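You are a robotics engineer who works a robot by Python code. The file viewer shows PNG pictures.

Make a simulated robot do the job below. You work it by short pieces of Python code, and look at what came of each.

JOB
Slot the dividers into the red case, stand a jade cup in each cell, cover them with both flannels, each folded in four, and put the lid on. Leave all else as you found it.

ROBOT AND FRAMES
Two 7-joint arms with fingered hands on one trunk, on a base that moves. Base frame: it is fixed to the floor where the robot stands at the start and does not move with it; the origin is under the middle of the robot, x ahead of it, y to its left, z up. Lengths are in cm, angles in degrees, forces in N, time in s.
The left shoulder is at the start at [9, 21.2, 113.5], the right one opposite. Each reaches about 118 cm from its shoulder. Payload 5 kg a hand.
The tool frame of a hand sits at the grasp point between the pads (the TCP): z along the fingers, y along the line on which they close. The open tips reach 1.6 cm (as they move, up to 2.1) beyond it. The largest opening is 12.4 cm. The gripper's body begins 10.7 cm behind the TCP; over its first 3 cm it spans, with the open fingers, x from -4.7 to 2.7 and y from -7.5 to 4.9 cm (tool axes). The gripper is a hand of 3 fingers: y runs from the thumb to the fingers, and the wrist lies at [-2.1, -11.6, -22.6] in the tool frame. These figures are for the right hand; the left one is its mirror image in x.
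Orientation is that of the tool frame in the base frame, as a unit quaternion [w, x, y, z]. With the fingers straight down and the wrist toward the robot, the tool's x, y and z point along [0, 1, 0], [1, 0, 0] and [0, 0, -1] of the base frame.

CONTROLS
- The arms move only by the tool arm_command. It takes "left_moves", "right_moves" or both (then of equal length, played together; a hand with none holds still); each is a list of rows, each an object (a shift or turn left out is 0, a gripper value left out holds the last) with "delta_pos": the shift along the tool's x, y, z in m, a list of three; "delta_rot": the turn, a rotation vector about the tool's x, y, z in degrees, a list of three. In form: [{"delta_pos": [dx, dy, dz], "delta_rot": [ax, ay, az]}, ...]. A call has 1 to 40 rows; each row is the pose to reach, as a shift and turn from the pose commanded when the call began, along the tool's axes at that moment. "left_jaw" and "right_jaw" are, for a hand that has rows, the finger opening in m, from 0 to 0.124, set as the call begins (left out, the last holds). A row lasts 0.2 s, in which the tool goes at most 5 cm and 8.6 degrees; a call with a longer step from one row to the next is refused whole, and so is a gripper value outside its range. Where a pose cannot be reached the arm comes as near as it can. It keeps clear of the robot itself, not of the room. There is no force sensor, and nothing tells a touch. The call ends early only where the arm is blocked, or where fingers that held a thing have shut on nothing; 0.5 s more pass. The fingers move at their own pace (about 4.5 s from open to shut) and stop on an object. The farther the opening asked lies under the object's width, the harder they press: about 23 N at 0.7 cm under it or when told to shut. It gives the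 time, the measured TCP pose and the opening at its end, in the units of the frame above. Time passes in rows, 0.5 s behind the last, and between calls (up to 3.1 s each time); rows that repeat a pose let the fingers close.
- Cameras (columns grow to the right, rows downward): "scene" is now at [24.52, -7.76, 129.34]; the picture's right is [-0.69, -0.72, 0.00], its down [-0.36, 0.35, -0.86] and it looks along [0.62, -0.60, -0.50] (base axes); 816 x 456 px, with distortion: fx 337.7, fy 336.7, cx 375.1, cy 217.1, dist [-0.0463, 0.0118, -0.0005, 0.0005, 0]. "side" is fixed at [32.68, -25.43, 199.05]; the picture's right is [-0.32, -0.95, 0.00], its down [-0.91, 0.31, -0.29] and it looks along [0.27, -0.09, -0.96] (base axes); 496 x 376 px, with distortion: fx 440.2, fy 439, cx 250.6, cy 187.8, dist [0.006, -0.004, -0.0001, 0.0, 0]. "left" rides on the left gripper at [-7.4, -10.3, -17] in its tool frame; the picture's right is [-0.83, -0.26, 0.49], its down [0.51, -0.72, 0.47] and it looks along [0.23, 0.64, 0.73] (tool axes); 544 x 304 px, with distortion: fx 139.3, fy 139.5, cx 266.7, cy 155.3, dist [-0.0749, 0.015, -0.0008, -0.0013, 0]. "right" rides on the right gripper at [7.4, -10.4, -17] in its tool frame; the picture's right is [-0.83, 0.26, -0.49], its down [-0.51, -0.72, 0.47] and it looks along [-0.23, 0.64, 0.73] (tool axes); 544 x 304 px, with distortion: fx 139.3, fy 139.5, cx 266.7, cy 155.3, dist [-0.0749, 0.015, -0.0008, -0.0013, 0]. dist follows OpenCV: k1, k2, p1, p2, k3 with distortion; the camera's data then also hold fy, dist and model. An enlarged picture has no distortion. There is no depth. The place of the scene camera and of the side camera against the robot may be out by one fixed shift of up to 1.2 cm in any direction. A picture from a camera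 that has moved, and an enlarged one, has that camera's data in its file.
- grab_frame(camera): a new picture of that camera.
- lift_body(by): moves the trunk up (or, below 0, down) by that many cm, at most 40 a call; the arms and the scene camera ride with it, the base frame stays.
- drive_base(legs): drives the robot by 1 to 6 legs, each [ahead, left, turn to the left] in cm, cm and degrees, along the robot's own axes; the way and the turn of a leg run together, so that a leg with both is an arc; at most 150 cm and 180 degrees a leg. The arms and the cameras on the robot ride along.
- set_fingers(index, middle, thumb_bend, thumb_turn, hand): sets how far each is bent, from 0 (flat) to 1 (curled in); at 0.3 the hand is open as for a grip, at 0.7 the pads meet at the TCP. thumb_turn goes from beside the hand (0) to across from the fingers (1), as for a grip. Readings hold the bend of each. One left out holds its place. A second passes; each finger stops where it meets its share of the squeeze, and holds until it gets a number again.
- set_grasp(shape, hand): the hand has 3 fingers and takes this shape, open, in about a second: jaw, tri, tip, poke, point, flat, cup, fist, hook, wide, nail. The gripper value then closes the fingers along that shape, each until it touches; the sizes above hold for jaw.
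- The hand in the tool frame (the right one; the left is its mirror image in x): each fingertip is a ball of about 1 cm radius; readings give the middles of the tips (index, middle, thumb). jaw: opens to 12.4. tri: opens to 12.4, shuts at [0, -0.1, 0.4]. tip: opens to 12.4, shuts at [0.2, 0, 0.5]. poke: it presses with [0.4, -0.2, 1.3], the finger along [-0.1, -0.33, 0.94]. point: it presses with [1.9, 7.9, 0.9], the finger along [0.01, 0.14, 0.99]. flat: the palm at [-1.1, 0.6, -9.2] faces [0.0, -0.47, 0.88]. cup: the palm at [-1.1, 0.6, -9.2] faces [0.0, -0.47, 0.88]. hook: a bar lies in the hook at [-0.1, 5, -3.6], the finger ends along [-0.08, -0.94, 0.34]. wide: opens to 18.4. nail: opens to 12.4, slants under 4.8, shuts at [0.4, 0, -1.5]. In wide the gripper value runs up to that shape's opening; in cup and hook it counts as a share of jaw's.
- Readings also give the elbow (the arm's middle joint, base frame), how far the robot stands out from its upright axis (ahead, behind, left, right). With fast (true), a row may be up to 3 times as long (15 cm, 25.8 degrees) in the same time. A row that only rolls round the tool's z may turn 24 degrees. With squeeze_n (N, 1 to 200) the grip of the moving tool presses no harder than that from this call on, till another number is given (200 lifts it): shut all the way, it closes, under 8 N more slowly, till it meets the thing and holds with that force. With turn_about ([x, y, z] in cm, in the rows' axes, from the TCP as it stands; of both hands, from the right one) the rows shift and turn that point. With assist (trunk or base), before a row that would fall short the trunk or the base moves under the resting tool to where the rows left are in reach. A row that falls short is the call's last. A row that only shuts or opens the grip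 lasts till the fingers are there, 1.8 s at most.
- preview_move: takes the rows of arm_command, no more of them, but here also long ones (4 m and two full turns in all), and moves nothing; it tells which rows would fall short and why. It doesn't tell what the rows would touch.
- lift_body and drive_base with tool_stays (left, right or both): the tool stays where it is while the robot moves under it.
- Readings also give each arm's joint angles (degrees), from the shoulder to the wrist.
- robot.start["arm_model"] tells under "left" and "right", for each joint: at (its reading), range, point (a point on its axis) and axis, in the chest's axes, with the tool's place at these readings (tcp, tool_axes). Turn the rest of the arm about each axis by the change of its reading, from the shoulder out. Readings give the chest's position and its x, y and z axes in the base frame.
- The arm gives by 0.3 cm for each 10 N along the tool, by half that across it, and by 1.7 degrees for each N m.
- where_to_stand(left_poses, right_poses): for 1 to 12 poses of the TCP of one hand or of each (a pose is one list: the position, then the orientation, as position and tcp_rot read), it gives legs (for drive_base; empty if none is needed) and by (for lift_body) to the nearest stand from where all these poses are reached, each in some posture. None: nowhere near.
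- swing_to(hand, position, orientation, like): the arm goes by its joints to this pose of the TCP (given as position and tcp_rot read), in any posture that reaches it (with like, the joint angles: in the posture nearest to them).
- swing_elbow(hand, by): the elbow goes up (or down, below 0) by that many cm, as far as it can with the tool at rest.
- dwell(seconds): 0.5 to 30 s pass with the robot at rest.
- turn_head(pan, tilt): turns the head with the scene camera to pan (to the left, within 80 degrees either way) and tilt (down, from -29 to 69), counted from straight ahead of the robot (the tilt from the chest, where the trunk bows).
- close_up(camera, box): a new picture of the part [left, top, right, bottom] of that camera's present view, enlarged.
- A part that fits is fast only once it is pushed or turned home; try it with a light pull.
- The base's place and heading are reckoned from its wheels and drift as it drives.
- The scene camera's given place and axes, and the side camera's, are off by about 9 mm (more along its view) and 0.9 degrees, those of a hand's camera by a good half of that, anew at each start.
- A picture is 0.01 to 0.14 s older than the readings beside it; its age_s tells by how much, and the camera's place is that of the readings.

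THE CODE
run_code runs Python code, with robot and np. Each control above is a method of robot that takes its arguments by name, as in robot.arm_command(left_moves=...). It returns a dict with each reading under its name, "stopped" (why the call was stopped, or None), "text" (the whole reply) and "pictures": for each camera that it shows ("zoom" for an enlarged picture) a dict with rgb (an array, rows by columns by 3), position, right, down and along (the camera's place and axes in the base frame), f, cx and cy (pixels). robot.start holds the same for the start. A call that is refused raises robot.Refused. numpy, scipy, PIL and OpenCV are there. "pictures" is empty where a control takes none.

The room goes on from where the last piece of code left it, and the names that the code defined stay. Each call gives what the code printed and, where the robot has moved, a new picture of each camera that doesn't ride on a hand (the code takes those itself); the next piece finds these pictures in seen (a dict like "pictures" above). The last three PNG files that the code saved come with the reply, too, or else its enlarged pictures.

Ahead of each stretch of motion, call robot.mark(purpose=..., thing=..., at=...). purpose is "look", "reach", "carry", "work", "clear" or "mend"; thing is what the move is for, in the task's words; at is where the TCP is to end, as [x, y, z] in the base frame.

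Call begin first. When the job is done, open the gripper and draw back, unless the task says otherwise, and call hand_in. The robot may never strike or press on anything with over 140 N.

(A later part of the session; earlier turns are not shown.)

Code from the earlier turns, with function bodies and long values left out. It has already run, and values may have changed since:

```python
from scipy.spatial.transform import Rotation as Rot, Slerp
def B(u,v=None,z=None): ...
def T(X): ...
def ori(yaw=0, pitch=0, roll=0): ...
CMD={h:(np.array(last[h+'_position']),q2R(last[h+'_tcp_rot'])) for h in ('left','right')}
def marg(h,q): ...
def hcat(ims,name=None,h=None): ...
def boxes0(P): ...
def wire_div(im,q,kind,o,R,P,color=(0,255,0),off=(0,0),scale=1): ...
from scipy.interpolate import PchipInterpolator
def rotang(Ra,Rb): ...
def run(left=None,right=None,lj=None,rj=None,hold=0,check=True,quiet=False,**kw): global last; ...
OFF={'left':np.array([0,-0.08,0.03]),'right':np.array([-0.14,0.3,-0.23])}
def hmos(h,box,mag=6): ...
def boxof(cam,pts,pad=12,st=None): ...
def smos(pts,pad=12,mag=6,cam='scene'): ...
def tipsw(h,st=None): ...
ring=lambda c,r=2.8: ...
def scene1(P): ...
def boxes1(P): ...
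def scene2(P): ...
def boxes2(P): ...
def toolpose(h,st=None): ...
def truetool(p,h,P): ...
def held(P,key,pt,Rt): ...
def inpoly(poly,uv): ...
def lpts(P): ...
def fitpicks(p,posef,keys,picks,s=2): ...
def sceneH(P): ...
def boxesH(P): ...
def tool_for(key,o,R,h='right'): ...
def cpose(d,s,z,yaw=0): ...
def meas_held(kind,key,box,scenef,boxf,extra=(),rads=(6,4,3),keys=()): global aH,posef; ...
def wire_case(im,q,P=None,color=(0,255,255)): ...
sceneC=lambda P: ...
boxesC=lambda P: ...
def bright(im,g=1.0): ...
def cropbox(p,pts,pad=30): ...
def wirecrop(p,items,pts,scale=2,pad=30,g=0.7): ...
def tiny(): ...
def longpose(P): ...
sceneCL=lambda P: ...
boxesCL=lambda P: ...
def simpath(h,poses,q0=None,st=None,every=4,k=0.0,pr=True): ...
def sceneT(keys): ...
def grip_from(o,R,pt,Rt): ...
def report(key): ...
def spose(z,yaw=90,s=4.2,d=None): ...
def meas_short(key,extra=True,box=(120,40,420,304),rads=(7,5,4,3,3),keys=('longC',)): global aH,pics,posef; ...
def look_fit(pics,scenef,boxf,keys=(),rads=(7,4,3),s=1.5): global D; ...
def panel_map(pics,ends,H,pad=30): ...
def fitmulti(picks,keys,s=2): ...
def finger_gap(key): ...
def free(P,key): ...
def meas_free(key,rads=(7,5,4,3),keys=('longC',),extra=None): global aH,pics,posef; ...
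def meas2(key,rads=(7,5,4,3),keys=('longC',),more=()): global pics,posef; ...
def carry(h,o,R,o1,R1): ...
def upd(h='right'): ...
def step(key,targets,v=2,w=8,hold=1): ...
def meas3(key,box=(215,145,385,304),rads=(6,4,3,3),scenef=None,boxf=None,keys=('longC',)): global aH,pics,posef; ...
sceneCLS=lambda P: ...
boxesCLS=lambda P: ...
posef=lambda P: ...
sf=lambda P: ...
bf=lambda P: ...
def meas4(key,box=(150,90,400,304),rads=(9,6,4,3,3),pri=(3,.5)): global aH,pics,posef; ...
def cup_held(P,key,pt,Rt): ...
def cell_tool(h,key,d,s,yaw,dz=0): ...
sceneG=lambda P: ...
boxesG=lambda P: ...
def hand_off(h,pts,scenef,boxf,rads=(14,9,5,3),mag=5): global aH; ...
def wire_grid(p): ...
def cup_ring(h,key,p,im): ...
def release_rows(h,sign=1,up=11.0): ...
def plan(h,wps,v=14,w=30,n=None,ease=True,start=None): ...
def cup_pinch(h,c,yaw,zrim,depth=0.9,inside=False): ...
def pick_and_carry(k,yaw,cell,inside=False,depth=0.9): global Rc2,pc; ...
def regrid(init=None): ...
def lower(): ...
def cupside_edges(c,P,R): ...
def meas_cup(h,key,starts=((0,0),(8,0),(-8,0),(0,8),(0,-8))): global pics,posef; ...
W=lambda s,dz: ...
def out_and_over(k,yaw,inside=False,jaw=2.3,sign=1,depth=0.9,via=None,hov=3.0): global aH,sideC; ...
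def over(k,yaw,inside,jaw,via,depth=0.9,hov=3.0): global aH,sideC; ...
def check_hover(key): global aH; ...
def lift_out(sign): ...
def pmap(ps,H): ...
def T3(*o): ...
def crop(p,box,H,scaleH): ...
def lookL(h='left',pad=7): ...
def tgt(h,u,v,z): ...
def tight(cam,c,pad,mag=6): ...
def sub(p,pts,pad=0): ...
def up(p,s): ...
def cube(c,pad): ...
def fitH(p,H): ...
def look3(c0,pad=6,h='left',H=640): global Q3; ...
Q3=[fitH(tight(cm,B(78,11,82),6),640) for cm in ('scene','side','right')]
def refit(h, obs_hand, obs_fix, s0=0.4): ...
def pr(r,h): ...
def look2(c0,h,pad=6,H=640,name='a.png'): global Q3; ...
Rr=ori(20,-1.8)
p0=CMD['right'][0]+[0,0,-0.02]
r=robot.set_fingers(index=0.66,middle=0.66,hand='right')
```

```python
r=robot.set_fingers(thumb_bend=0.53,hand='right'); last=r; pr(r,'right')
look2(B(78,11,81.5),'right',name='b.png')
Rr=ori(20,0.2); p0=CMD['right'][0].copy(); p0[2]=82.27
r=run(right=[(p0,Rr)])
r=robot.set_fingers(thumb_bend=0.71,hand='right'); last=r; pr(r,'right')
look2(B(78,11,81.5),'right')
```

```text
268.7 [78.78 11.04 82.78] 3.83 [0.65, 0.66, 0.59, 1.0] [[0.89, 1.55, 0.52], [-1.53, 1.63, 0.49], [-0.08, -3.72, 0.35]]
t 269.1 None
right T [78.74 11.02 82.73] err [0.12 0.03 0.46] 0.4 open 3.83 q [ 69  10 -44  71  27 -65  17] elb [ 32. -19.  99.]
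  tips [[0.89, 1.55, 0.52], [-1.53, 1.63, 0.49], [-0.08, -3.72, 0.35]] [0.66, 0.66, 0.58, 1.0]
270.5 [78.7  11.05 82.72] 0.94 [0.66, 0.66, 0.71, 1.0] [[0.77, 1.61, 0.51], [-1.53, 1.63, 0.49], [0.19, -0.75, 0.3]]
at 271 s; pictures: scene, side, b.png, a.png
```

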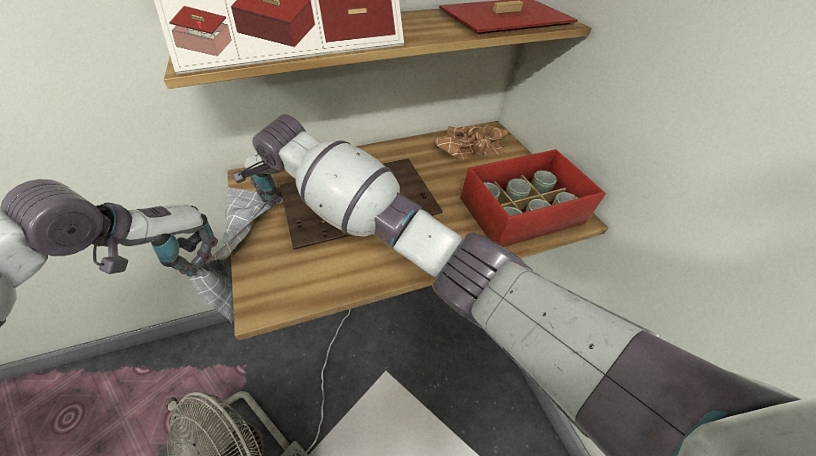

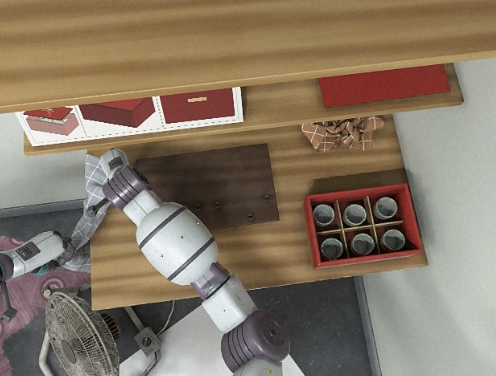

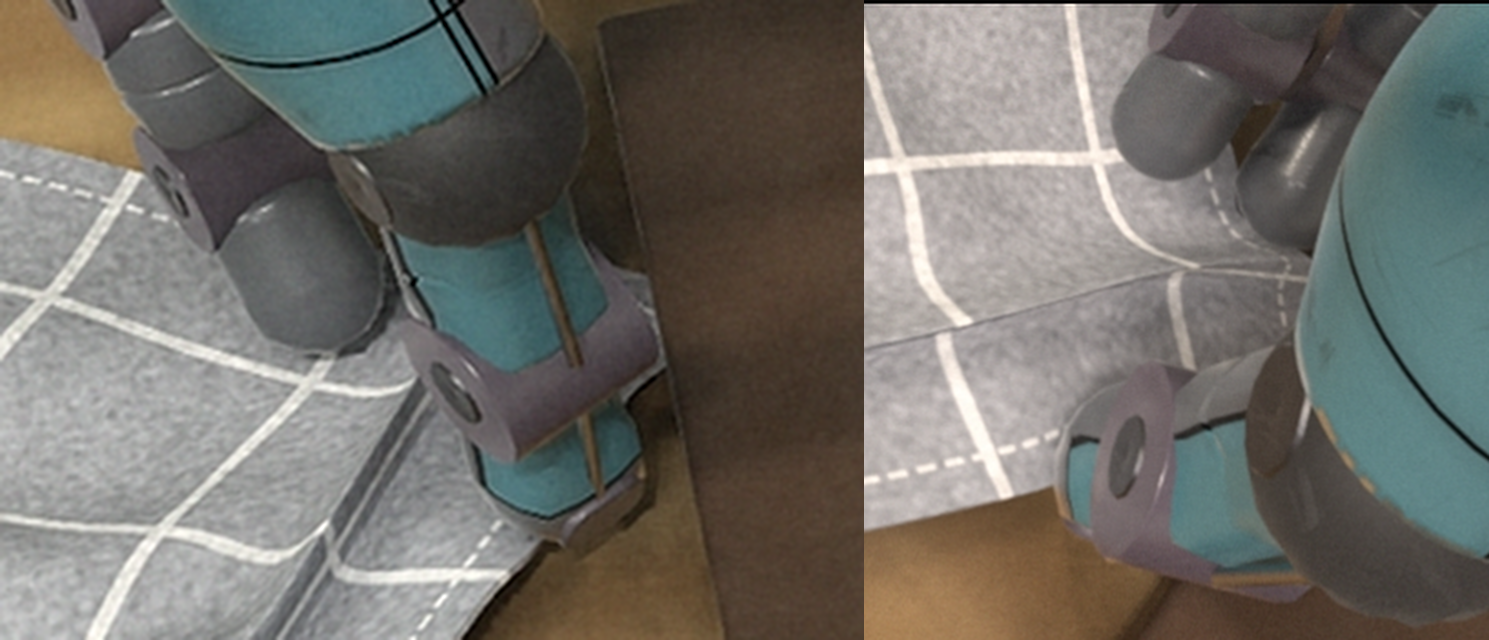

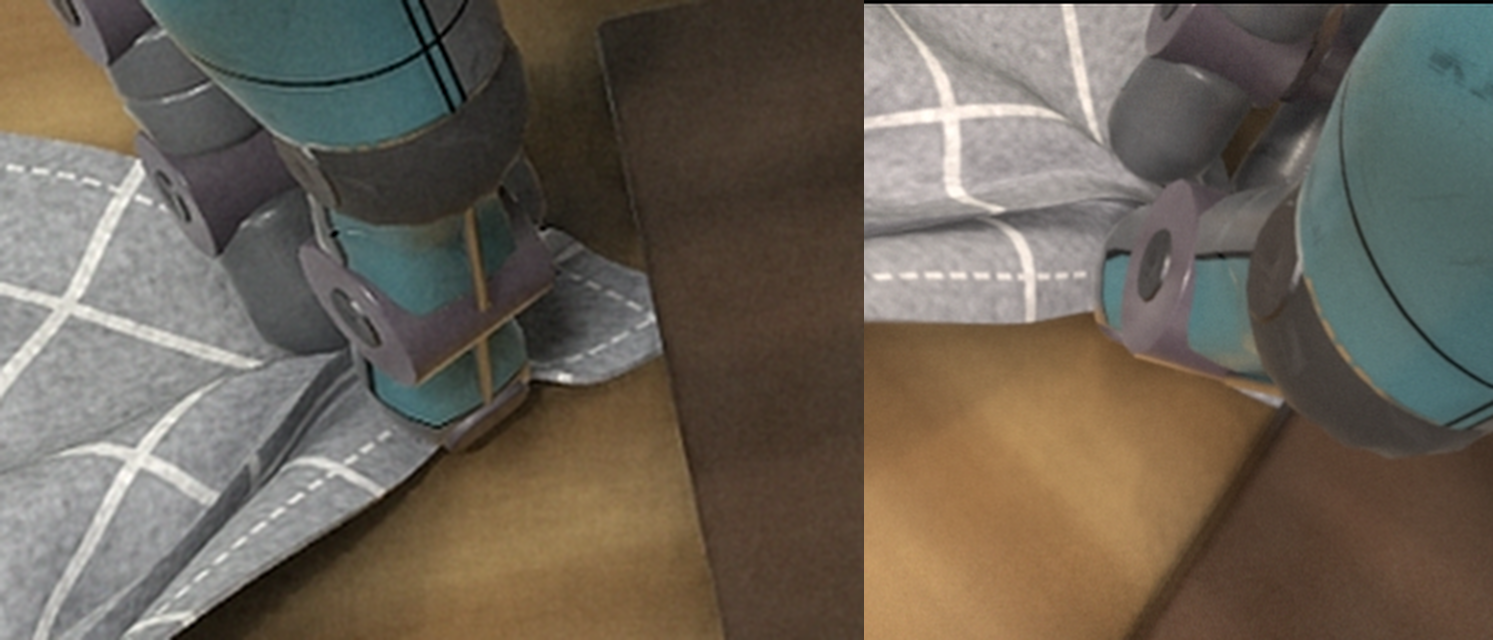

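```python
r=robot.set_fingers(index=0.75,middle=0.75,hand='right'); last=r; pr(r,'right')
t_=np.array(r['right_fingertips']); print(np.linalg.norm(t_[:2]-t_[2],axis=1))
look2(B(78,11,81.5),'right',4.5)
```

```text
272.4 [78.65 11.03 82.62] 0.29 [0.72, 0.75, 0.7, 1.0] [[0.94, 0.59, 0.08], [-1.41, -0.12, -0.45], [0.16, -1.06, 0.32]]
[1.84 1.99]
at 273 s; pictures: scene, side, a.png
```

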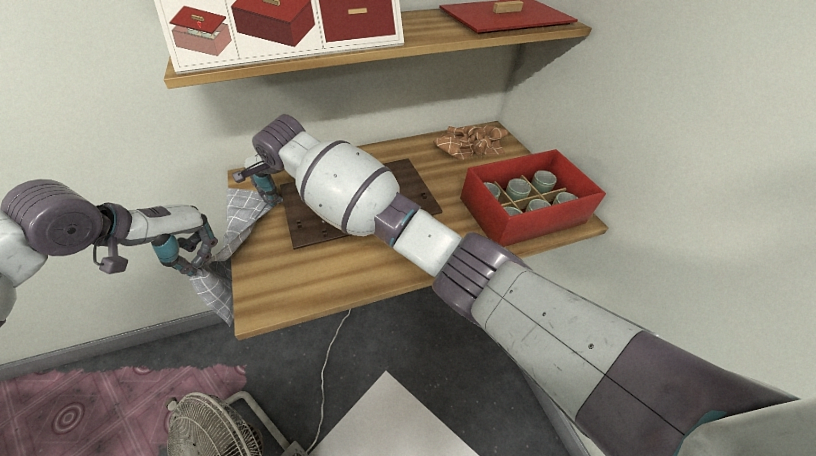

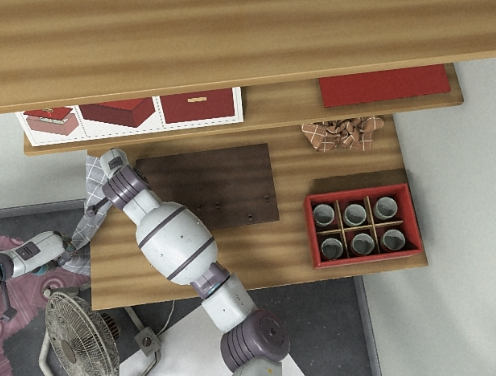

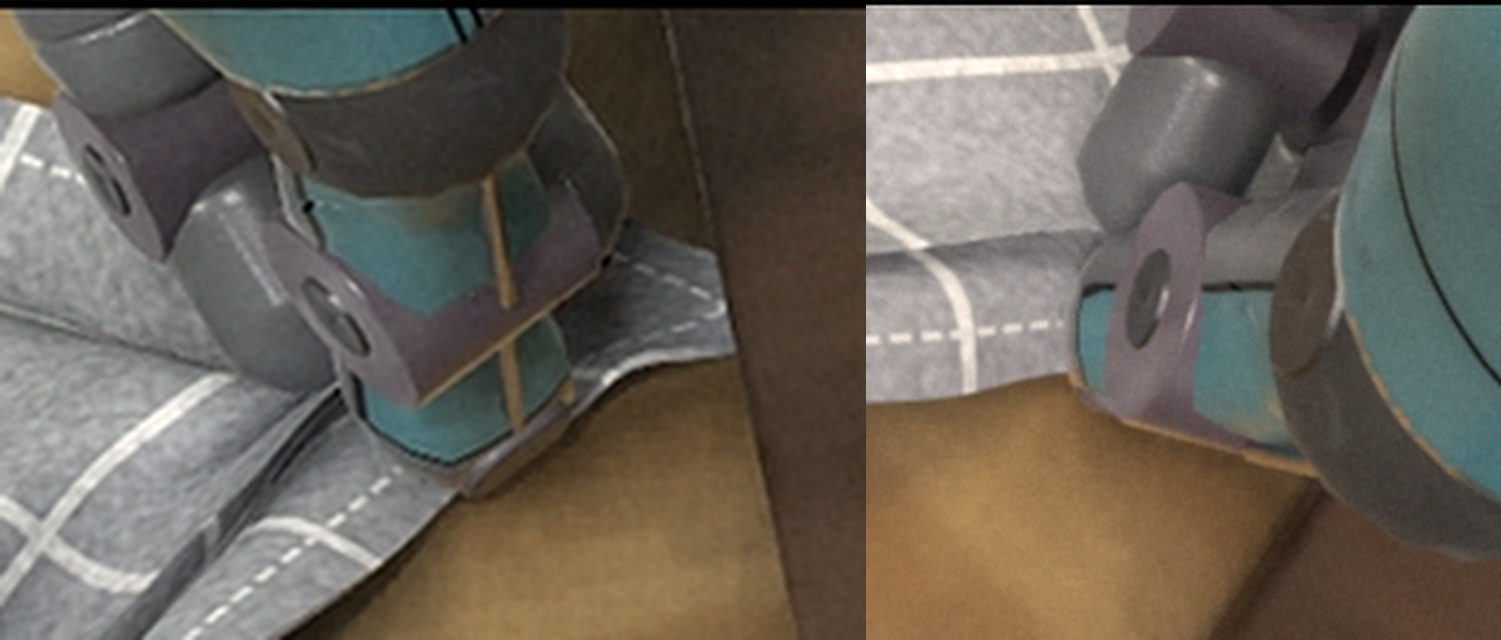

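```python
robot.mark(purpose='work',thing='grey flannel',at=[float(x) for x in B(78,11,90)])
p0=CMD['right'][0]
r=run(right=plan('right',[(p0+B(0,-0.3,2.3),Rr,3)]))
t_=np.array(r['right_fingertips']); print(np.linalg.norm(t_[:2]-t_[2],axis=1))
look2(B(78,11,82.5),'right',6)
```

```text
t 274.7 None
right T [78.73 10.61 84.62] err [ 0.11 -0.08  0.05] 0.2 open 0.07 q [ 70  10 -44  72  28 -68  17] elb [ 32. -19. 100.]
  tips [[0.82, -0.04, -0.17], [-1.49, -0.2, -0.59], [0.11, -1.21, 0.37]] [0.74, 0.75, 0.7, 1.0]
[1.47 2.12]
at 275 s; pictures: scene, side, a.png
```

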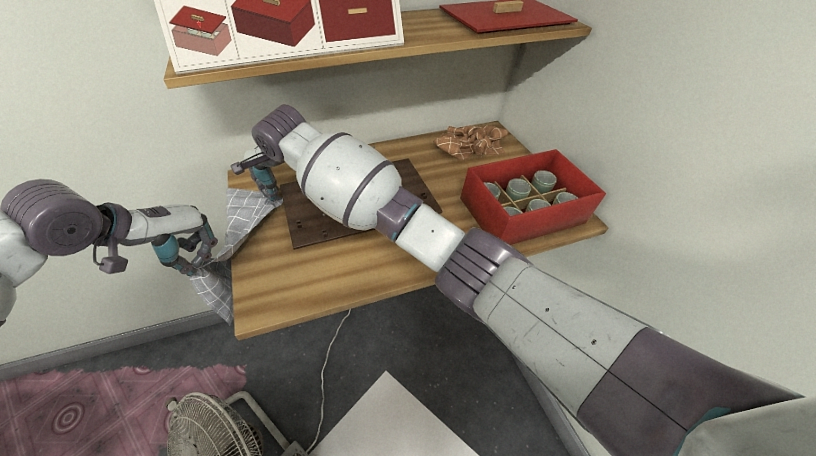

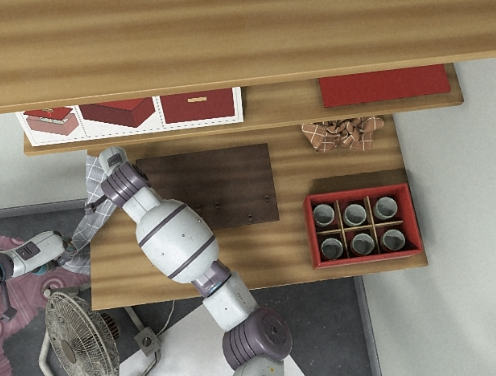

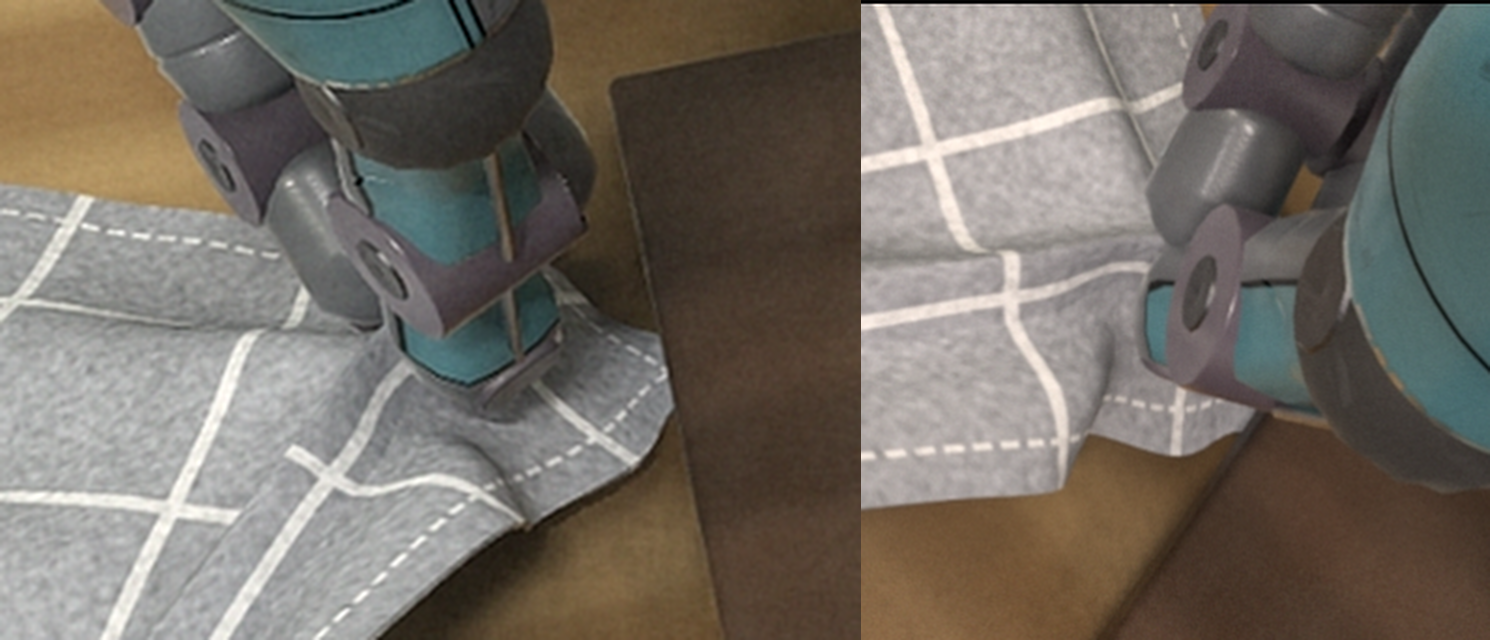

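```python
f=pmap(Q3,640); print(T3(f(333,475),f(1012,297)),T3(f(403,373),f(1146,267)),T3(f(250,333),f(1128,105)))
r=robot.set_fingers(index=0.79,middle=0.77,hand='right'); last=r; pr(r,'right')
p0=CMD['right'][0]
r=run(right=plan('right',[(p0+B(0,-0.3,2.0),Rr,3)]))
t_=np.array(r['right_fingertips']); print(np.linalg.norm(t_[:2]-t_[2],axis=1))
look2(B(78,11,83.5),'right',7)
```

```text
(array([75.16, 12.62, 83.12]), [0.02, 0.02]) (array([77.08, 11.52, 82.93]), [0.04, 0.04]) (array([79.12, 13.38, 82.43]), [0.14, 0.14])
276.6 [78.73 10.64 84.59] 0.12 [0.74, 0.77, 0.69, 1.0] [[0.77, 0.03, -0.26], [-1.44, -0.56, -1.05], [0.05, -1.28, 0.41]]
t 278.0 None
right T [78.71 10.42 86.65] err [0.09 0.03 0.08] 0.2 open 0.12 q [ 71  11 -44  74  29 -69  18] elb [ 33. -20. 100.]
  tips [[0.77, 0.03, -0.26], [-1.44, -0.41, -1.14], [0.05, -1.28, 0.41]] [0.74, 0.77, 0.69, 1.0]
[1.64 2.32]
at 278 s; pictures: scene, side, a.png
```

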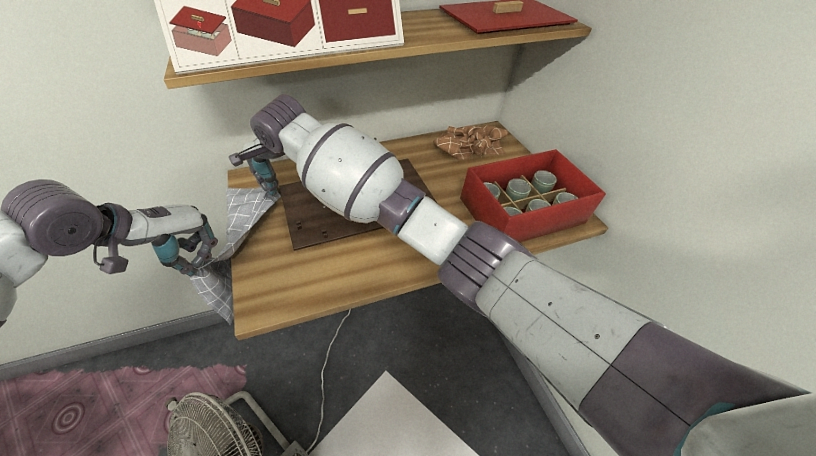

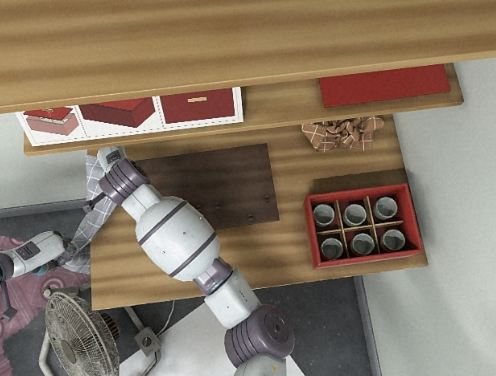

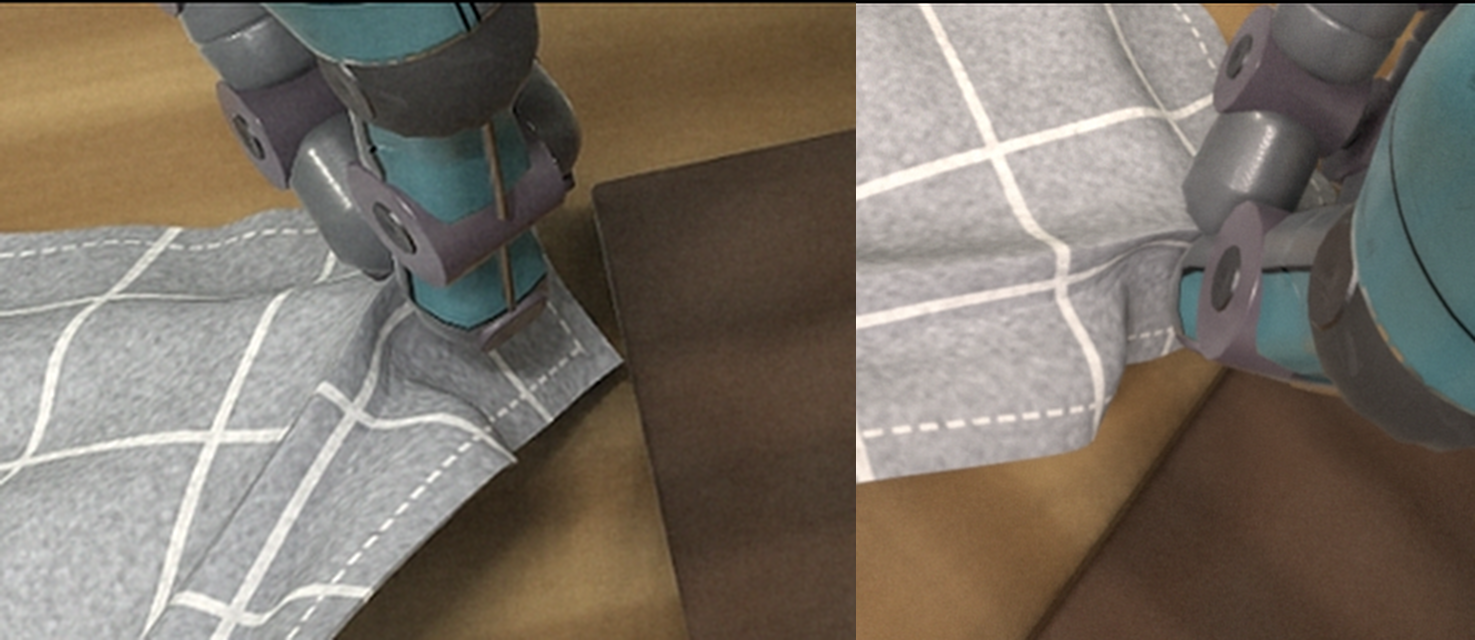

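```python
PE={'left':np.array([-0.5,-0.3,0.3]),'right':np.array([0.4,-0.4,0.9])}
def pin(h,pose=None):
    p,R=pose or CMD[h]; return T(p+OFF[h]+R@PE[h])
def at(h,u,v,z,R): return (B(u,v,z)-OFF[h]-R@PE[h],R)
print(pin('left'),pin('right'),np.linalg.norm(pin('left')-pin('right')))
def duo(keys,v=9,w=25):
    # keys: (centre u,v,z, heading of the line right->left in degrees, distance, Rleft, Rright, dz left-right[, speed]); both hands on one clock
    l,r_=pin('left'),pin('right'); d=l-r_
    K=[np.r_[(l+r_)/2,np.degrees(np.arctan2(d[1],d[0])),np.hypot(*d[:2]),d[2]]]; RL=[CMD['left'][1]]; RR=[CMD['right'][1]]; ts=[0.]
    def ends(k):
        e=np.r_[np.cos(np.radians(k[3]))*k[4],np.sin(np.radians(k[3]))*k[4],k[5]]/2; return k[:3]+e,k[:3]-e
    for k in keys:
        K.append(np.array([k[0],k[1],k[2],k[3],k[4],k[7]],float)); RL.append(k[5]); RR.append(k[6]); vv=k[8] if len(k)>8 else v
        a0,b0=ends(K[-2]);a1,b1=ends(K[-1])
        ts.append(ts[-1]+max(np.linalg.norm(a1-a0)/vv,np.linalg.norm(b1-b0)/vv,rotang(RL[-2],RL[-1])/w,rotang(RR[-2],RR[-1])/w,0.05))
    ts=np.array(ts);Tt=ts[-1];ta=min(0.6,Tt/2);tot=Tt+ta;N=int(np.ceil(tot/0.2));tt=np.arange(1,N+1)/N*tot
    s=np.clip(np.where(tt<ta,tt**2/(2*ta),np.where(tt>Tt,Tt-(tot-tt)**2/(2*ta),tt-ta/2)),0,Tt)
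    KK=PchipInterpolator(ts,np.array(K))(s); A=Slerp(ts,Rot.from_matrix(np.array(RL)))(s).as_matrix(); Bq=Slerp(ts,Rot.from_matrix(np.array(RR)))(s).as_matrix()
    pl=[at('left',*ends(k)[0],R) for k,R in zip(KK,A)]; pr_=[at('right',*ends(k)[1],R) for k,R in zip(KK,Bq)]
    return pl,pr_
keys=[(65,16,92,135,26.5,ori(-48),ori(18),2),(56,7,103,112,26.5,ori(-55),ori(5),0),(46,-1,107,95,26.7,ori(-60),ori(-8),0),(40,-3,106,90,26.8,ori(-62),ori(-12),0)]
plL,plR=duo(keys,v=10)
print(len(plL)); o=simpath('left',plL,every=4);o=simpath('right',plR,every=4)
```

```text
[56.43 25.78 88.34] [77.59 10.84 85.17] 26.101778034156606
30
   3 [57. 26. 92.] [ 71  57 -59 113  68 -57   3] m 31 e 0.0 elb [ 20.  68. 112.] wr [ 51.  36. 114.]
   7 [56. 25. 96.] [ 74  57 -57 116  70 -61   4] m 28 e 0.0 elb [ 21.  68. 114.] wr [ 50.  35. 119.]
   11 [ 54.  22. 100.] [ 77  56 -57 119  72 -65   5] m 25 e 0.0 elb [ 22.  67. 114.] wr [ 49.  33. 122.]
   15 [ 52.  20. 103.] [ 80  54 -56 122  73 -68   7] m 22 e 0.0 elb [ 24.  66. 115.] wr [ 47.  30. 126.]
   19 [ 50.  16. 106.] [ 82  52 -56 125  74 -71  10] m 19 e 0.0 elb [ 26.  65. 115.] wr [ 45.  27. 128.]
   23 [ 46.  13. 107.] [ 84  49 -57 128  73 -74  14] m 16 e 0.0 elb [ 28.  63. 115.] wr [ 42.  24. 130.]
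   27 [ 42.  11. 107.] [ 83  48 -58 134  71 -75  18] m 10 e 0.0 elb [ 28.  63. 115.] wr [ 38.  22. 129.]
   29 [ 41.  11. 106.] [ 83  48 -58 135  70 -75  19] m 9 e 0.0 elb [ 28.  63. 114.] wr [ 37.  22. 129.]
   3 [77.  8. 90.] [ 71  15 -43  81  30 -75  20] m 38 e 0.0 elb [ 32. -23. 101.] wr [ 66.   2. 113.]
   7 [73.  3. 96.] [ 69  20 -40  93  30 -83  25] m 32 e 0.0 elb [ 30. -27. 101.] wr [ 62.  -2. 118.]
   11 [ 68.  -1. 101.] [ 68  25 -37 104  31 -92  30] m 23 e 0.0 elb [ 29. -31. 101.] wr [ 57.  -5. 123.]
   15 [ 62.  -6. 104.] [  66   30  -33  114   33 -100   35] m 15 e 0.0 elb [ 26. -35. 101.] wr [ 51.  -9. 127.]
   19 [ 56. -10. 107.] [  63   35  -28  124   34 -107   41] m 8 e 0.0 elb [ 23. -39. 101.] wr [ 45. -12. 129.]
   23 [ 49. -14. 108.] [  58   40  -22  134   37 -114   48] m 1 e 0.0 elb [ 19. -42. 101.] wr [ 38. -15. 131.]
   27 [ 42. -17. 108.] [  52   47  -19  144   40 -115   57] m 0 e 0.1 elb [ 14. -47. 102.] wr [ 30. -17. 130.]
   29 [ 41. -17. 107.] [  51   49  -18  144   41 -115   58] m 0 e 1.0 elb [ 13. -48. 103.] wr [ 30. -17. 130.]
at 278 s; pictures: none, as the robot has not moved
```

```python
for yr,pr_,uu,zz in [(10,0,47,106),(10,15,47,106),(25,15,47,106),(25,0,47,106),(25,15,43,104),(35,10,43,104),(10,20,43,104),(25,25,43,104)]:
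    keys=[(65,16,92,135,26.5,ori(-48),ori(18),2),(56,7,102,112,26.5,ori(-55),ori(yr,pr_*.6),0),(uu,-3,zz,90,26.8,ori(-60),ori(yr,pr_),0)]
    plL,plR=duo(keys,v=10); o=simpath('right',plR,pr=False); print(yr,pr_,uu,zz,o[-1][0].round(0),round(min(marg('right',q) for q,_ in o)),T(o[-1][1][3]).round(0),T(o[-1][1][5]).round(0))
```

```text
10 0 47 106 [  52.   47.  -16.  134.   50. -100.   34.] 10 [ 14. -47. 103.] [ 37. -21. 130.]
10 15 47 106 [ 40.  53. -11. 141.  40. -83.  36.] 3 [  7. -50. 103.] [ 31. -22. 126.]
25 15 47 106 [ 38.  57.  -7. 137.  55. -72.  21.] 7 [  5. -52. 105.] [ 33. -26. 126.]
25 0 47 106 [ 52.  51. -15. 131.  60. -92.  20.] 13 [ 13. -49. 105.] [ 38. -24. 130.]
25 15 43 104 [ 28.  59.  -2. 142.  54. -68.  23.] 2 [  0. -54. 105.] [ 29. -26. 124.]
35 10 43 104 [ 34.  59.  -4. 137.  66. -71.  11.] 7 [  3. -54. 106.] [ 33. -27. 126.]
10 20 43 104 [ 26.  58.  -5. 144.  33. -73.  41.] 0 [ -1. -53. 104.] [ 28. -24. 122.]
25 25 43 104 [ 14.  60.   6. 144.  48. -53.  23.] 0 [ -5. -54. 106.] [ 26. -27. 121.]
at 278 s; pictures: none, as the robot has not moved
```

```python
robot.mark(purpose='work',thing='grey flannel',at=[float(x) for x in B(49,-3,106)])
keys=[(64,17,90.5,136,26.1,ori(-48),ori(18),2.5,7),(56,9,101,113,26.3,ori(-55),ori(12),2.3),(51,1,106.3,97,26.5,ori(-59),ori(10),2.3),(49,-3,106.8,90,26.6,ori(-60),ori(10),2.3,7)]
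plL,plR=duo(keys,v=10)
print(len(plL),max(T(p)[0]+p[2] for p,R in plR))
r=run(left=plL,right=plR)
area=[B(49,24,108),B(49,-28,108),B(44,22,80),B(44,-26,80),B(62,22,80),B(62,-26,80)]
A1=smos(area,8,3);A2=smos(area,8,4,'side')
hcat([A1['rgb']],'a.png',800);hcat([A2['rgb']],'b.png',700)
hcat([robot.grab_frame(camera=c)['pictures'][c]['rgb'] for c in ('left','right')],'c.png',500)
```

```text
29 165.2041884533589
t 284.5 None
left T [ 49.89  10.5  108.2 ] err [ 0.    0.01 -0.01] 0.2 open 0.81 q [ 87  44 -58 122  74 -75  13] elb [ 31.  60. 116.]
  tips [[-0.8, -0.69, -1.14], [1.34, -0.34, -5.73], [0.11, -1.98, 0.55]] [0.77, 0.93, 0.69, 1.0]
right T [ 50.04 -16.81 107.06] err [0.05 0.02 0.01] 0.3 open 0.12 q [  54   46  -17  131   48 -100   32] elb [ 15. -46. 102.]
  tips [[0.86, -0.11, -0.3], [-1.42, -0.6, -1.18], [0.05, -1.28, 0.41]] [0.74, 0.77, 0.69, 1.0]
at 286 s; pictures: scene, side, a.png, b.png, c.png
```

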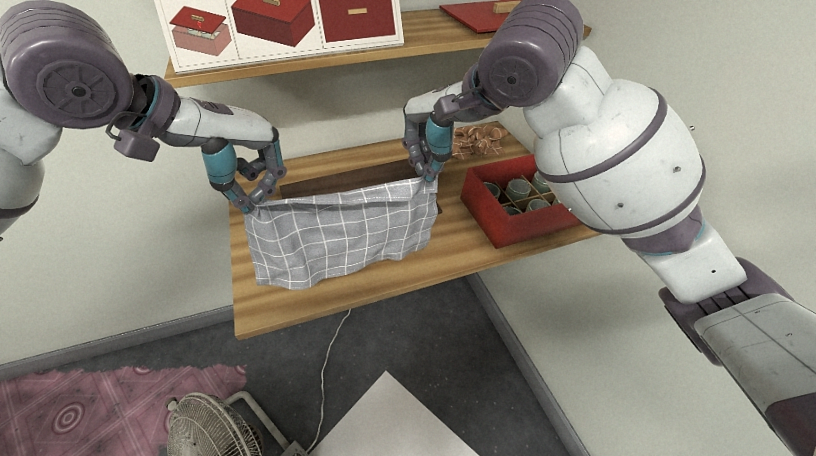

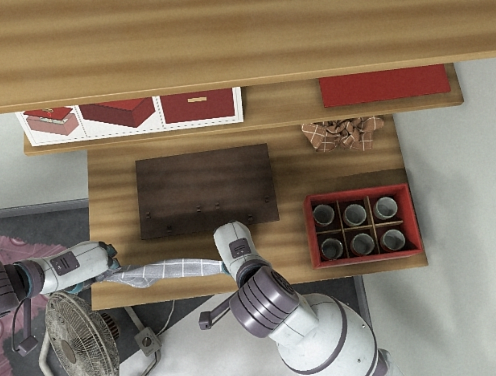

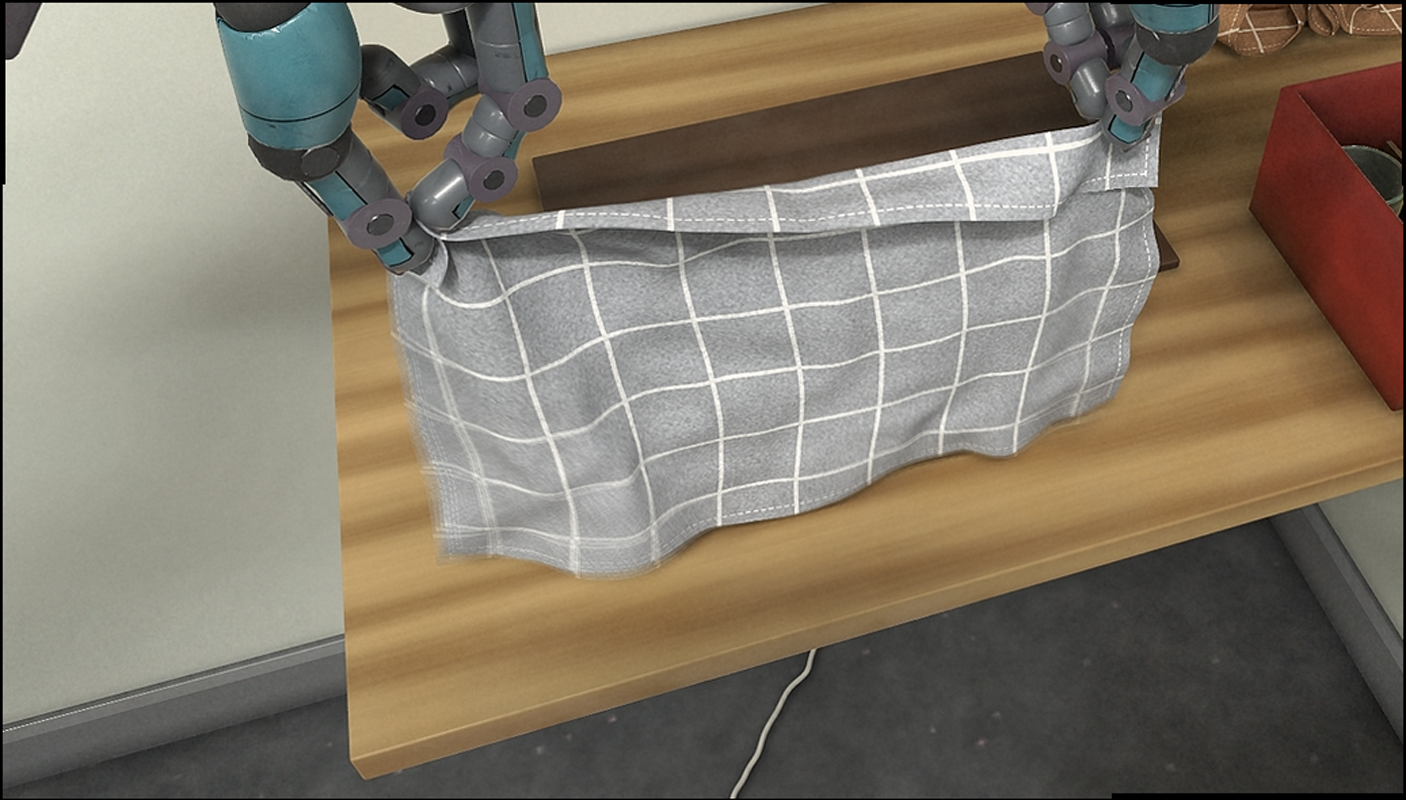

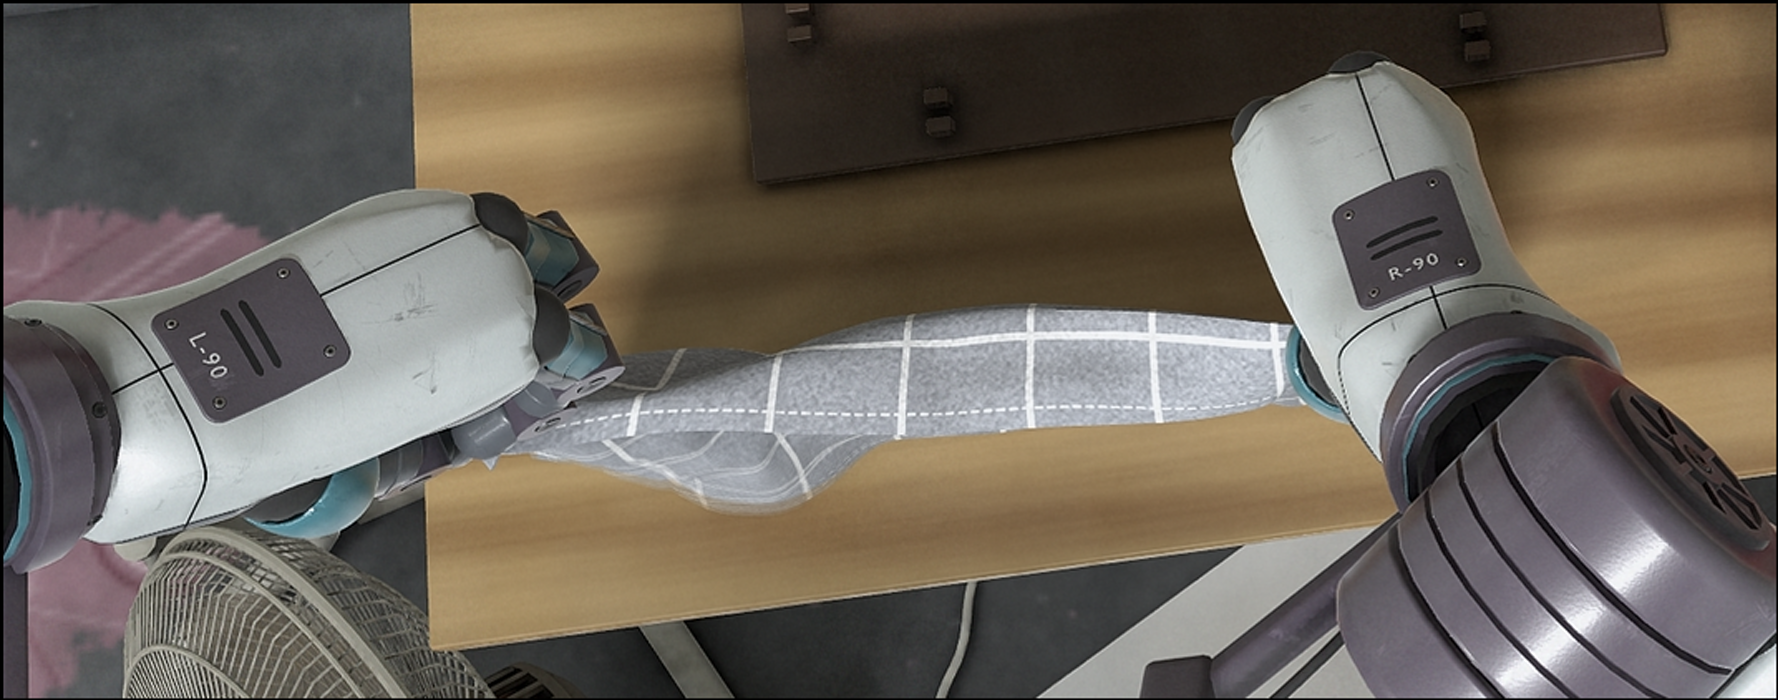

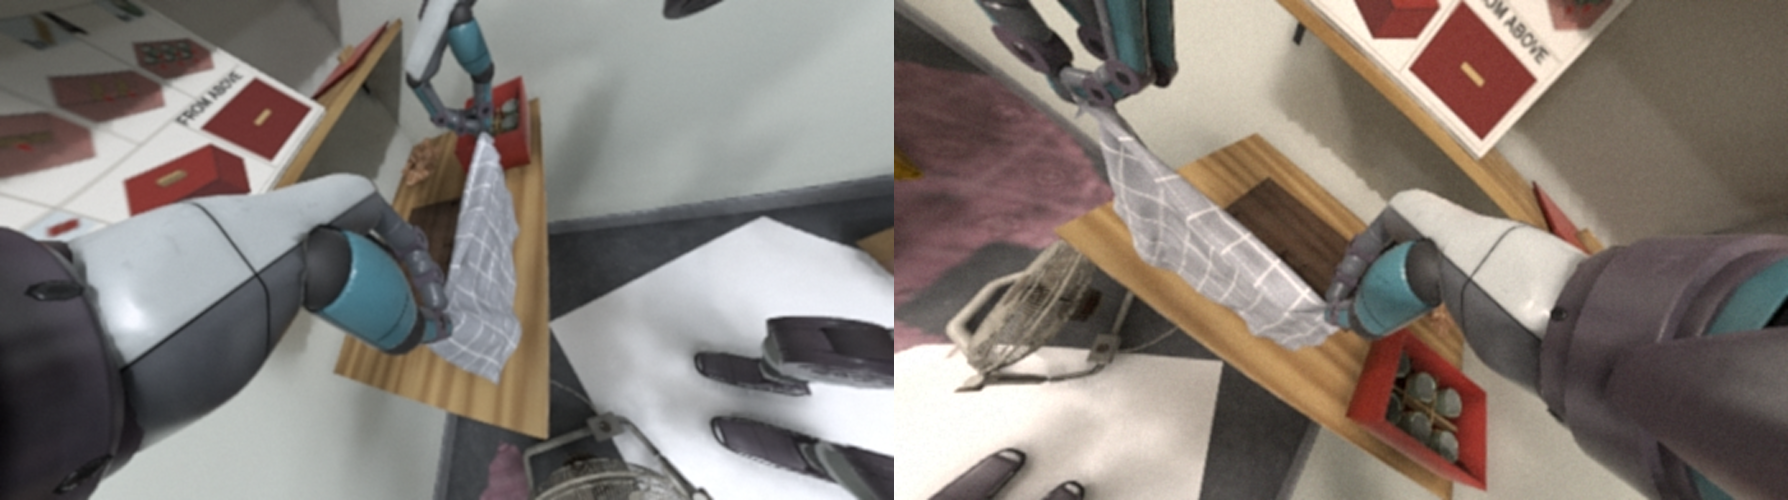

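```python
area=[B(49,16,108),B(49,-22,108),B(46,18,80),B(46,-22,80),B(52,18,80),B(52,-22,80)]
A1=smos(area,8,3); AL=hmos('left',boxof('left',area,6),4); AR=hmos('right',boxof('right',area,6),4)
hcat([A1['rgb']],'a.png',800);hcat([AL['rgb']],'b.png',1000);hcat([AR['rgb']],'c.png',900)
```

```text
at 286 s; pictures: a.png, b.png, c.png
```

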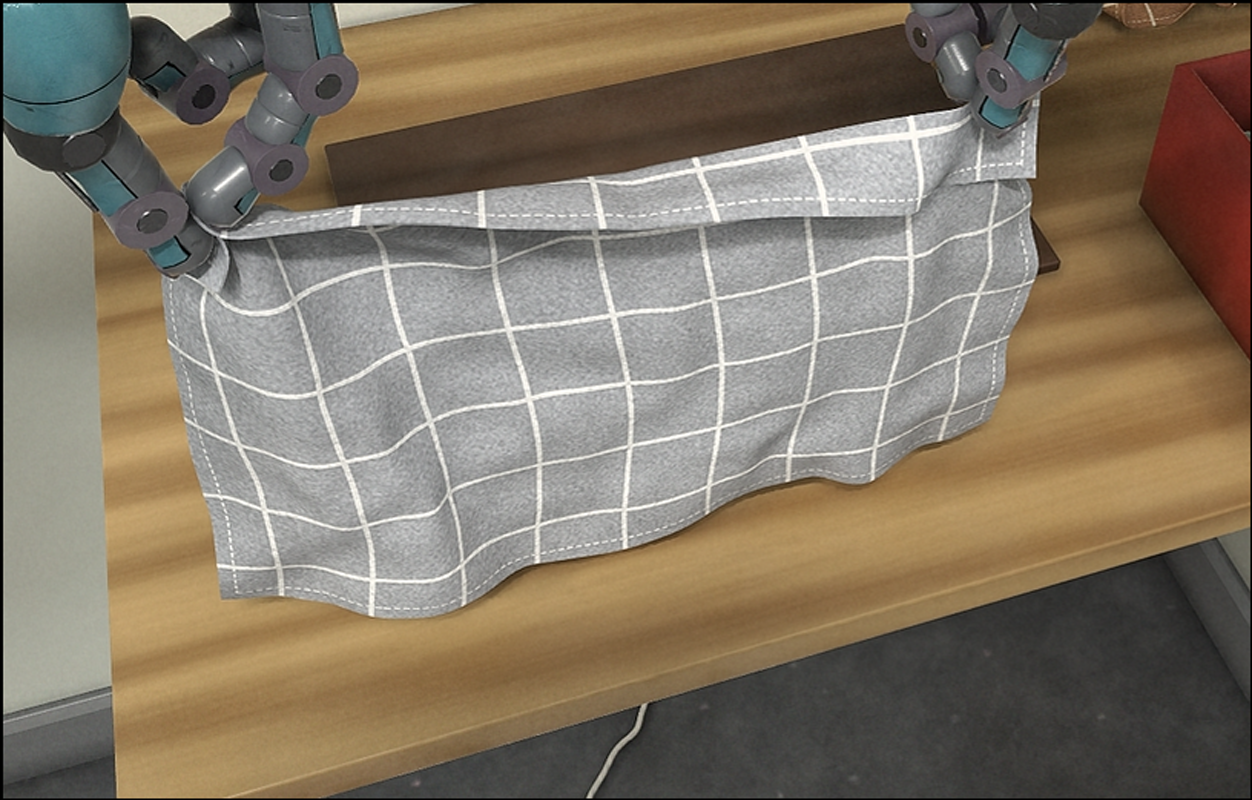

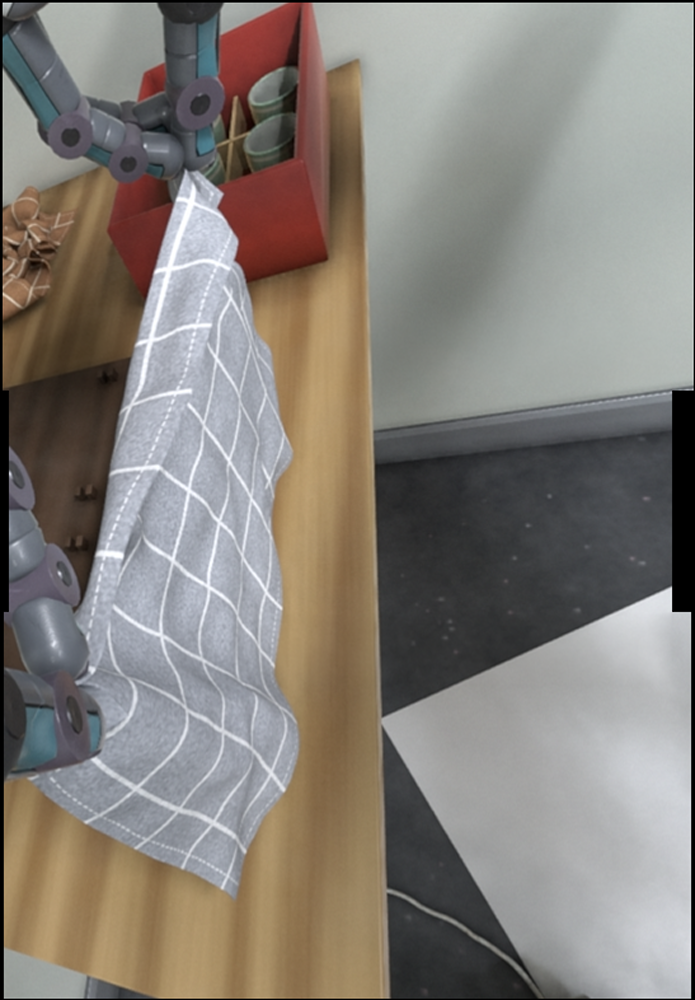

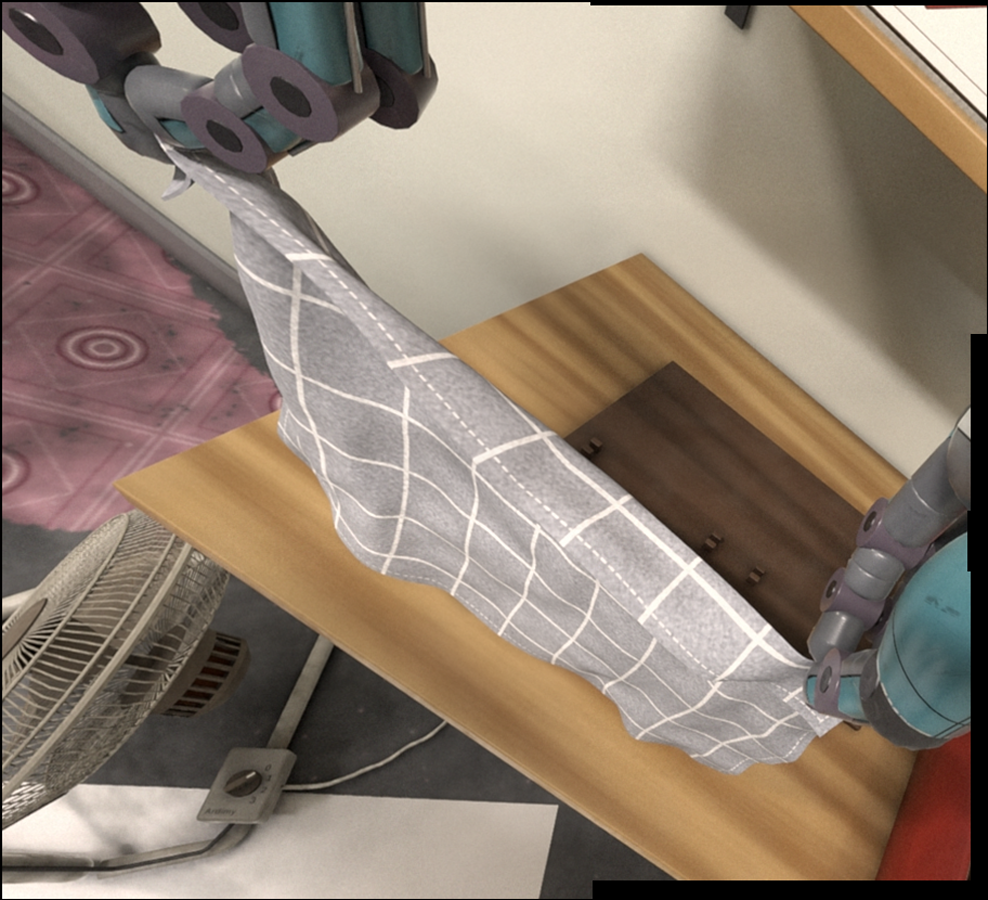

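```python
f=pmap([A1],800); gl=pmap([AL],1000); gr=pmap([AR],900)
for n,o in dict(BLc=[f(221,599),gl(235,898)],b1=[f(282,596),gl(246,852)],b2=[f(372,616),gl(286,791),gr(335,527)],b3=[f(464,605),gr(385,573)],b4=[f(537,562),gr(454,595),gl(273,666)],b5=[f(625,548),gr(500,634),gl(281,608)],b6=[f(707,513),gr(552,661)],b7=[f(789,480),gr(605,693)],b8=[f(873,483),gr(637,739)],b9=[f(941,443),gr(701,759)],
   r2=[f(601,237),gr(474,464)],r3=[f(616,313),gr(472,521)],r2b=[f(386,267),gr(297,288)],r3b=[f(409,347),gr(299,380)],top5=[f(602,228),gr(474,461)],top5r1=[f(593,182),gr(545,435)],top7=[f(826,215),gr(641,622)],top7r1=[f(807,148),gr(693,567)]).items(): print(n,T3(*o))
```

```text
BLc (array([49.74, 15.98, 86.72]), [0.07, 0.07])
b1 (array([49.56, 13.68, 86.01]), [0.14, 0.14])
b2 (array([47.99, 10.15, 84.71]), [0.27, 0.22, 0.18])
b3 (array([47.65,  6.12, 84.37]), [0.21, 0.21])
b4 (array([49.31,  2.65, 83.42]), [0.29, 0.25, 0.16])
b5 (array([49.01, -1.36, 83.21]), [0.23, 0.18, 0.15])
b6 (array([49.2 , -5.39, 84.3 ]), [0.09, 0.09])
b7 (array([49.41, -9.51, 84.83]), [0.15, 0.15])
b8 (array([ 48.24, -13.22,  84.63]), [0.1, 0.1])
b9 (array([ 50.05, -17.75,  83.55]), [0.3, 0.3])
r2 (array([ 46.97,  -1.37, 105.63]), [0.24, 0.24])
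r3 (array([ 46.65,  -1.56, 102.08]), [0.18, 0.18])
r2b (array([ 47.36,   6.01, 106.5 ]), [0.12, 0.12])
r3b (array([ 46.52,   5.83, 103.06]), [0.08, 0.08])
top5 (array([ 46.89,  -1.45, 106.06]), [0.29, 0.29])
top5r1 (array([ 49.88,  -1.79, 105.44]), [0.26, 0.26])
top7 (array([ 46.17,  -9.34, 105.16]), [0.22, 0.22])
top7r1 (array([ 48.89,  -9.52, 105.94]), [0.2, 0.2])
at 286 s; pictures: none, as the robot has not moved
```

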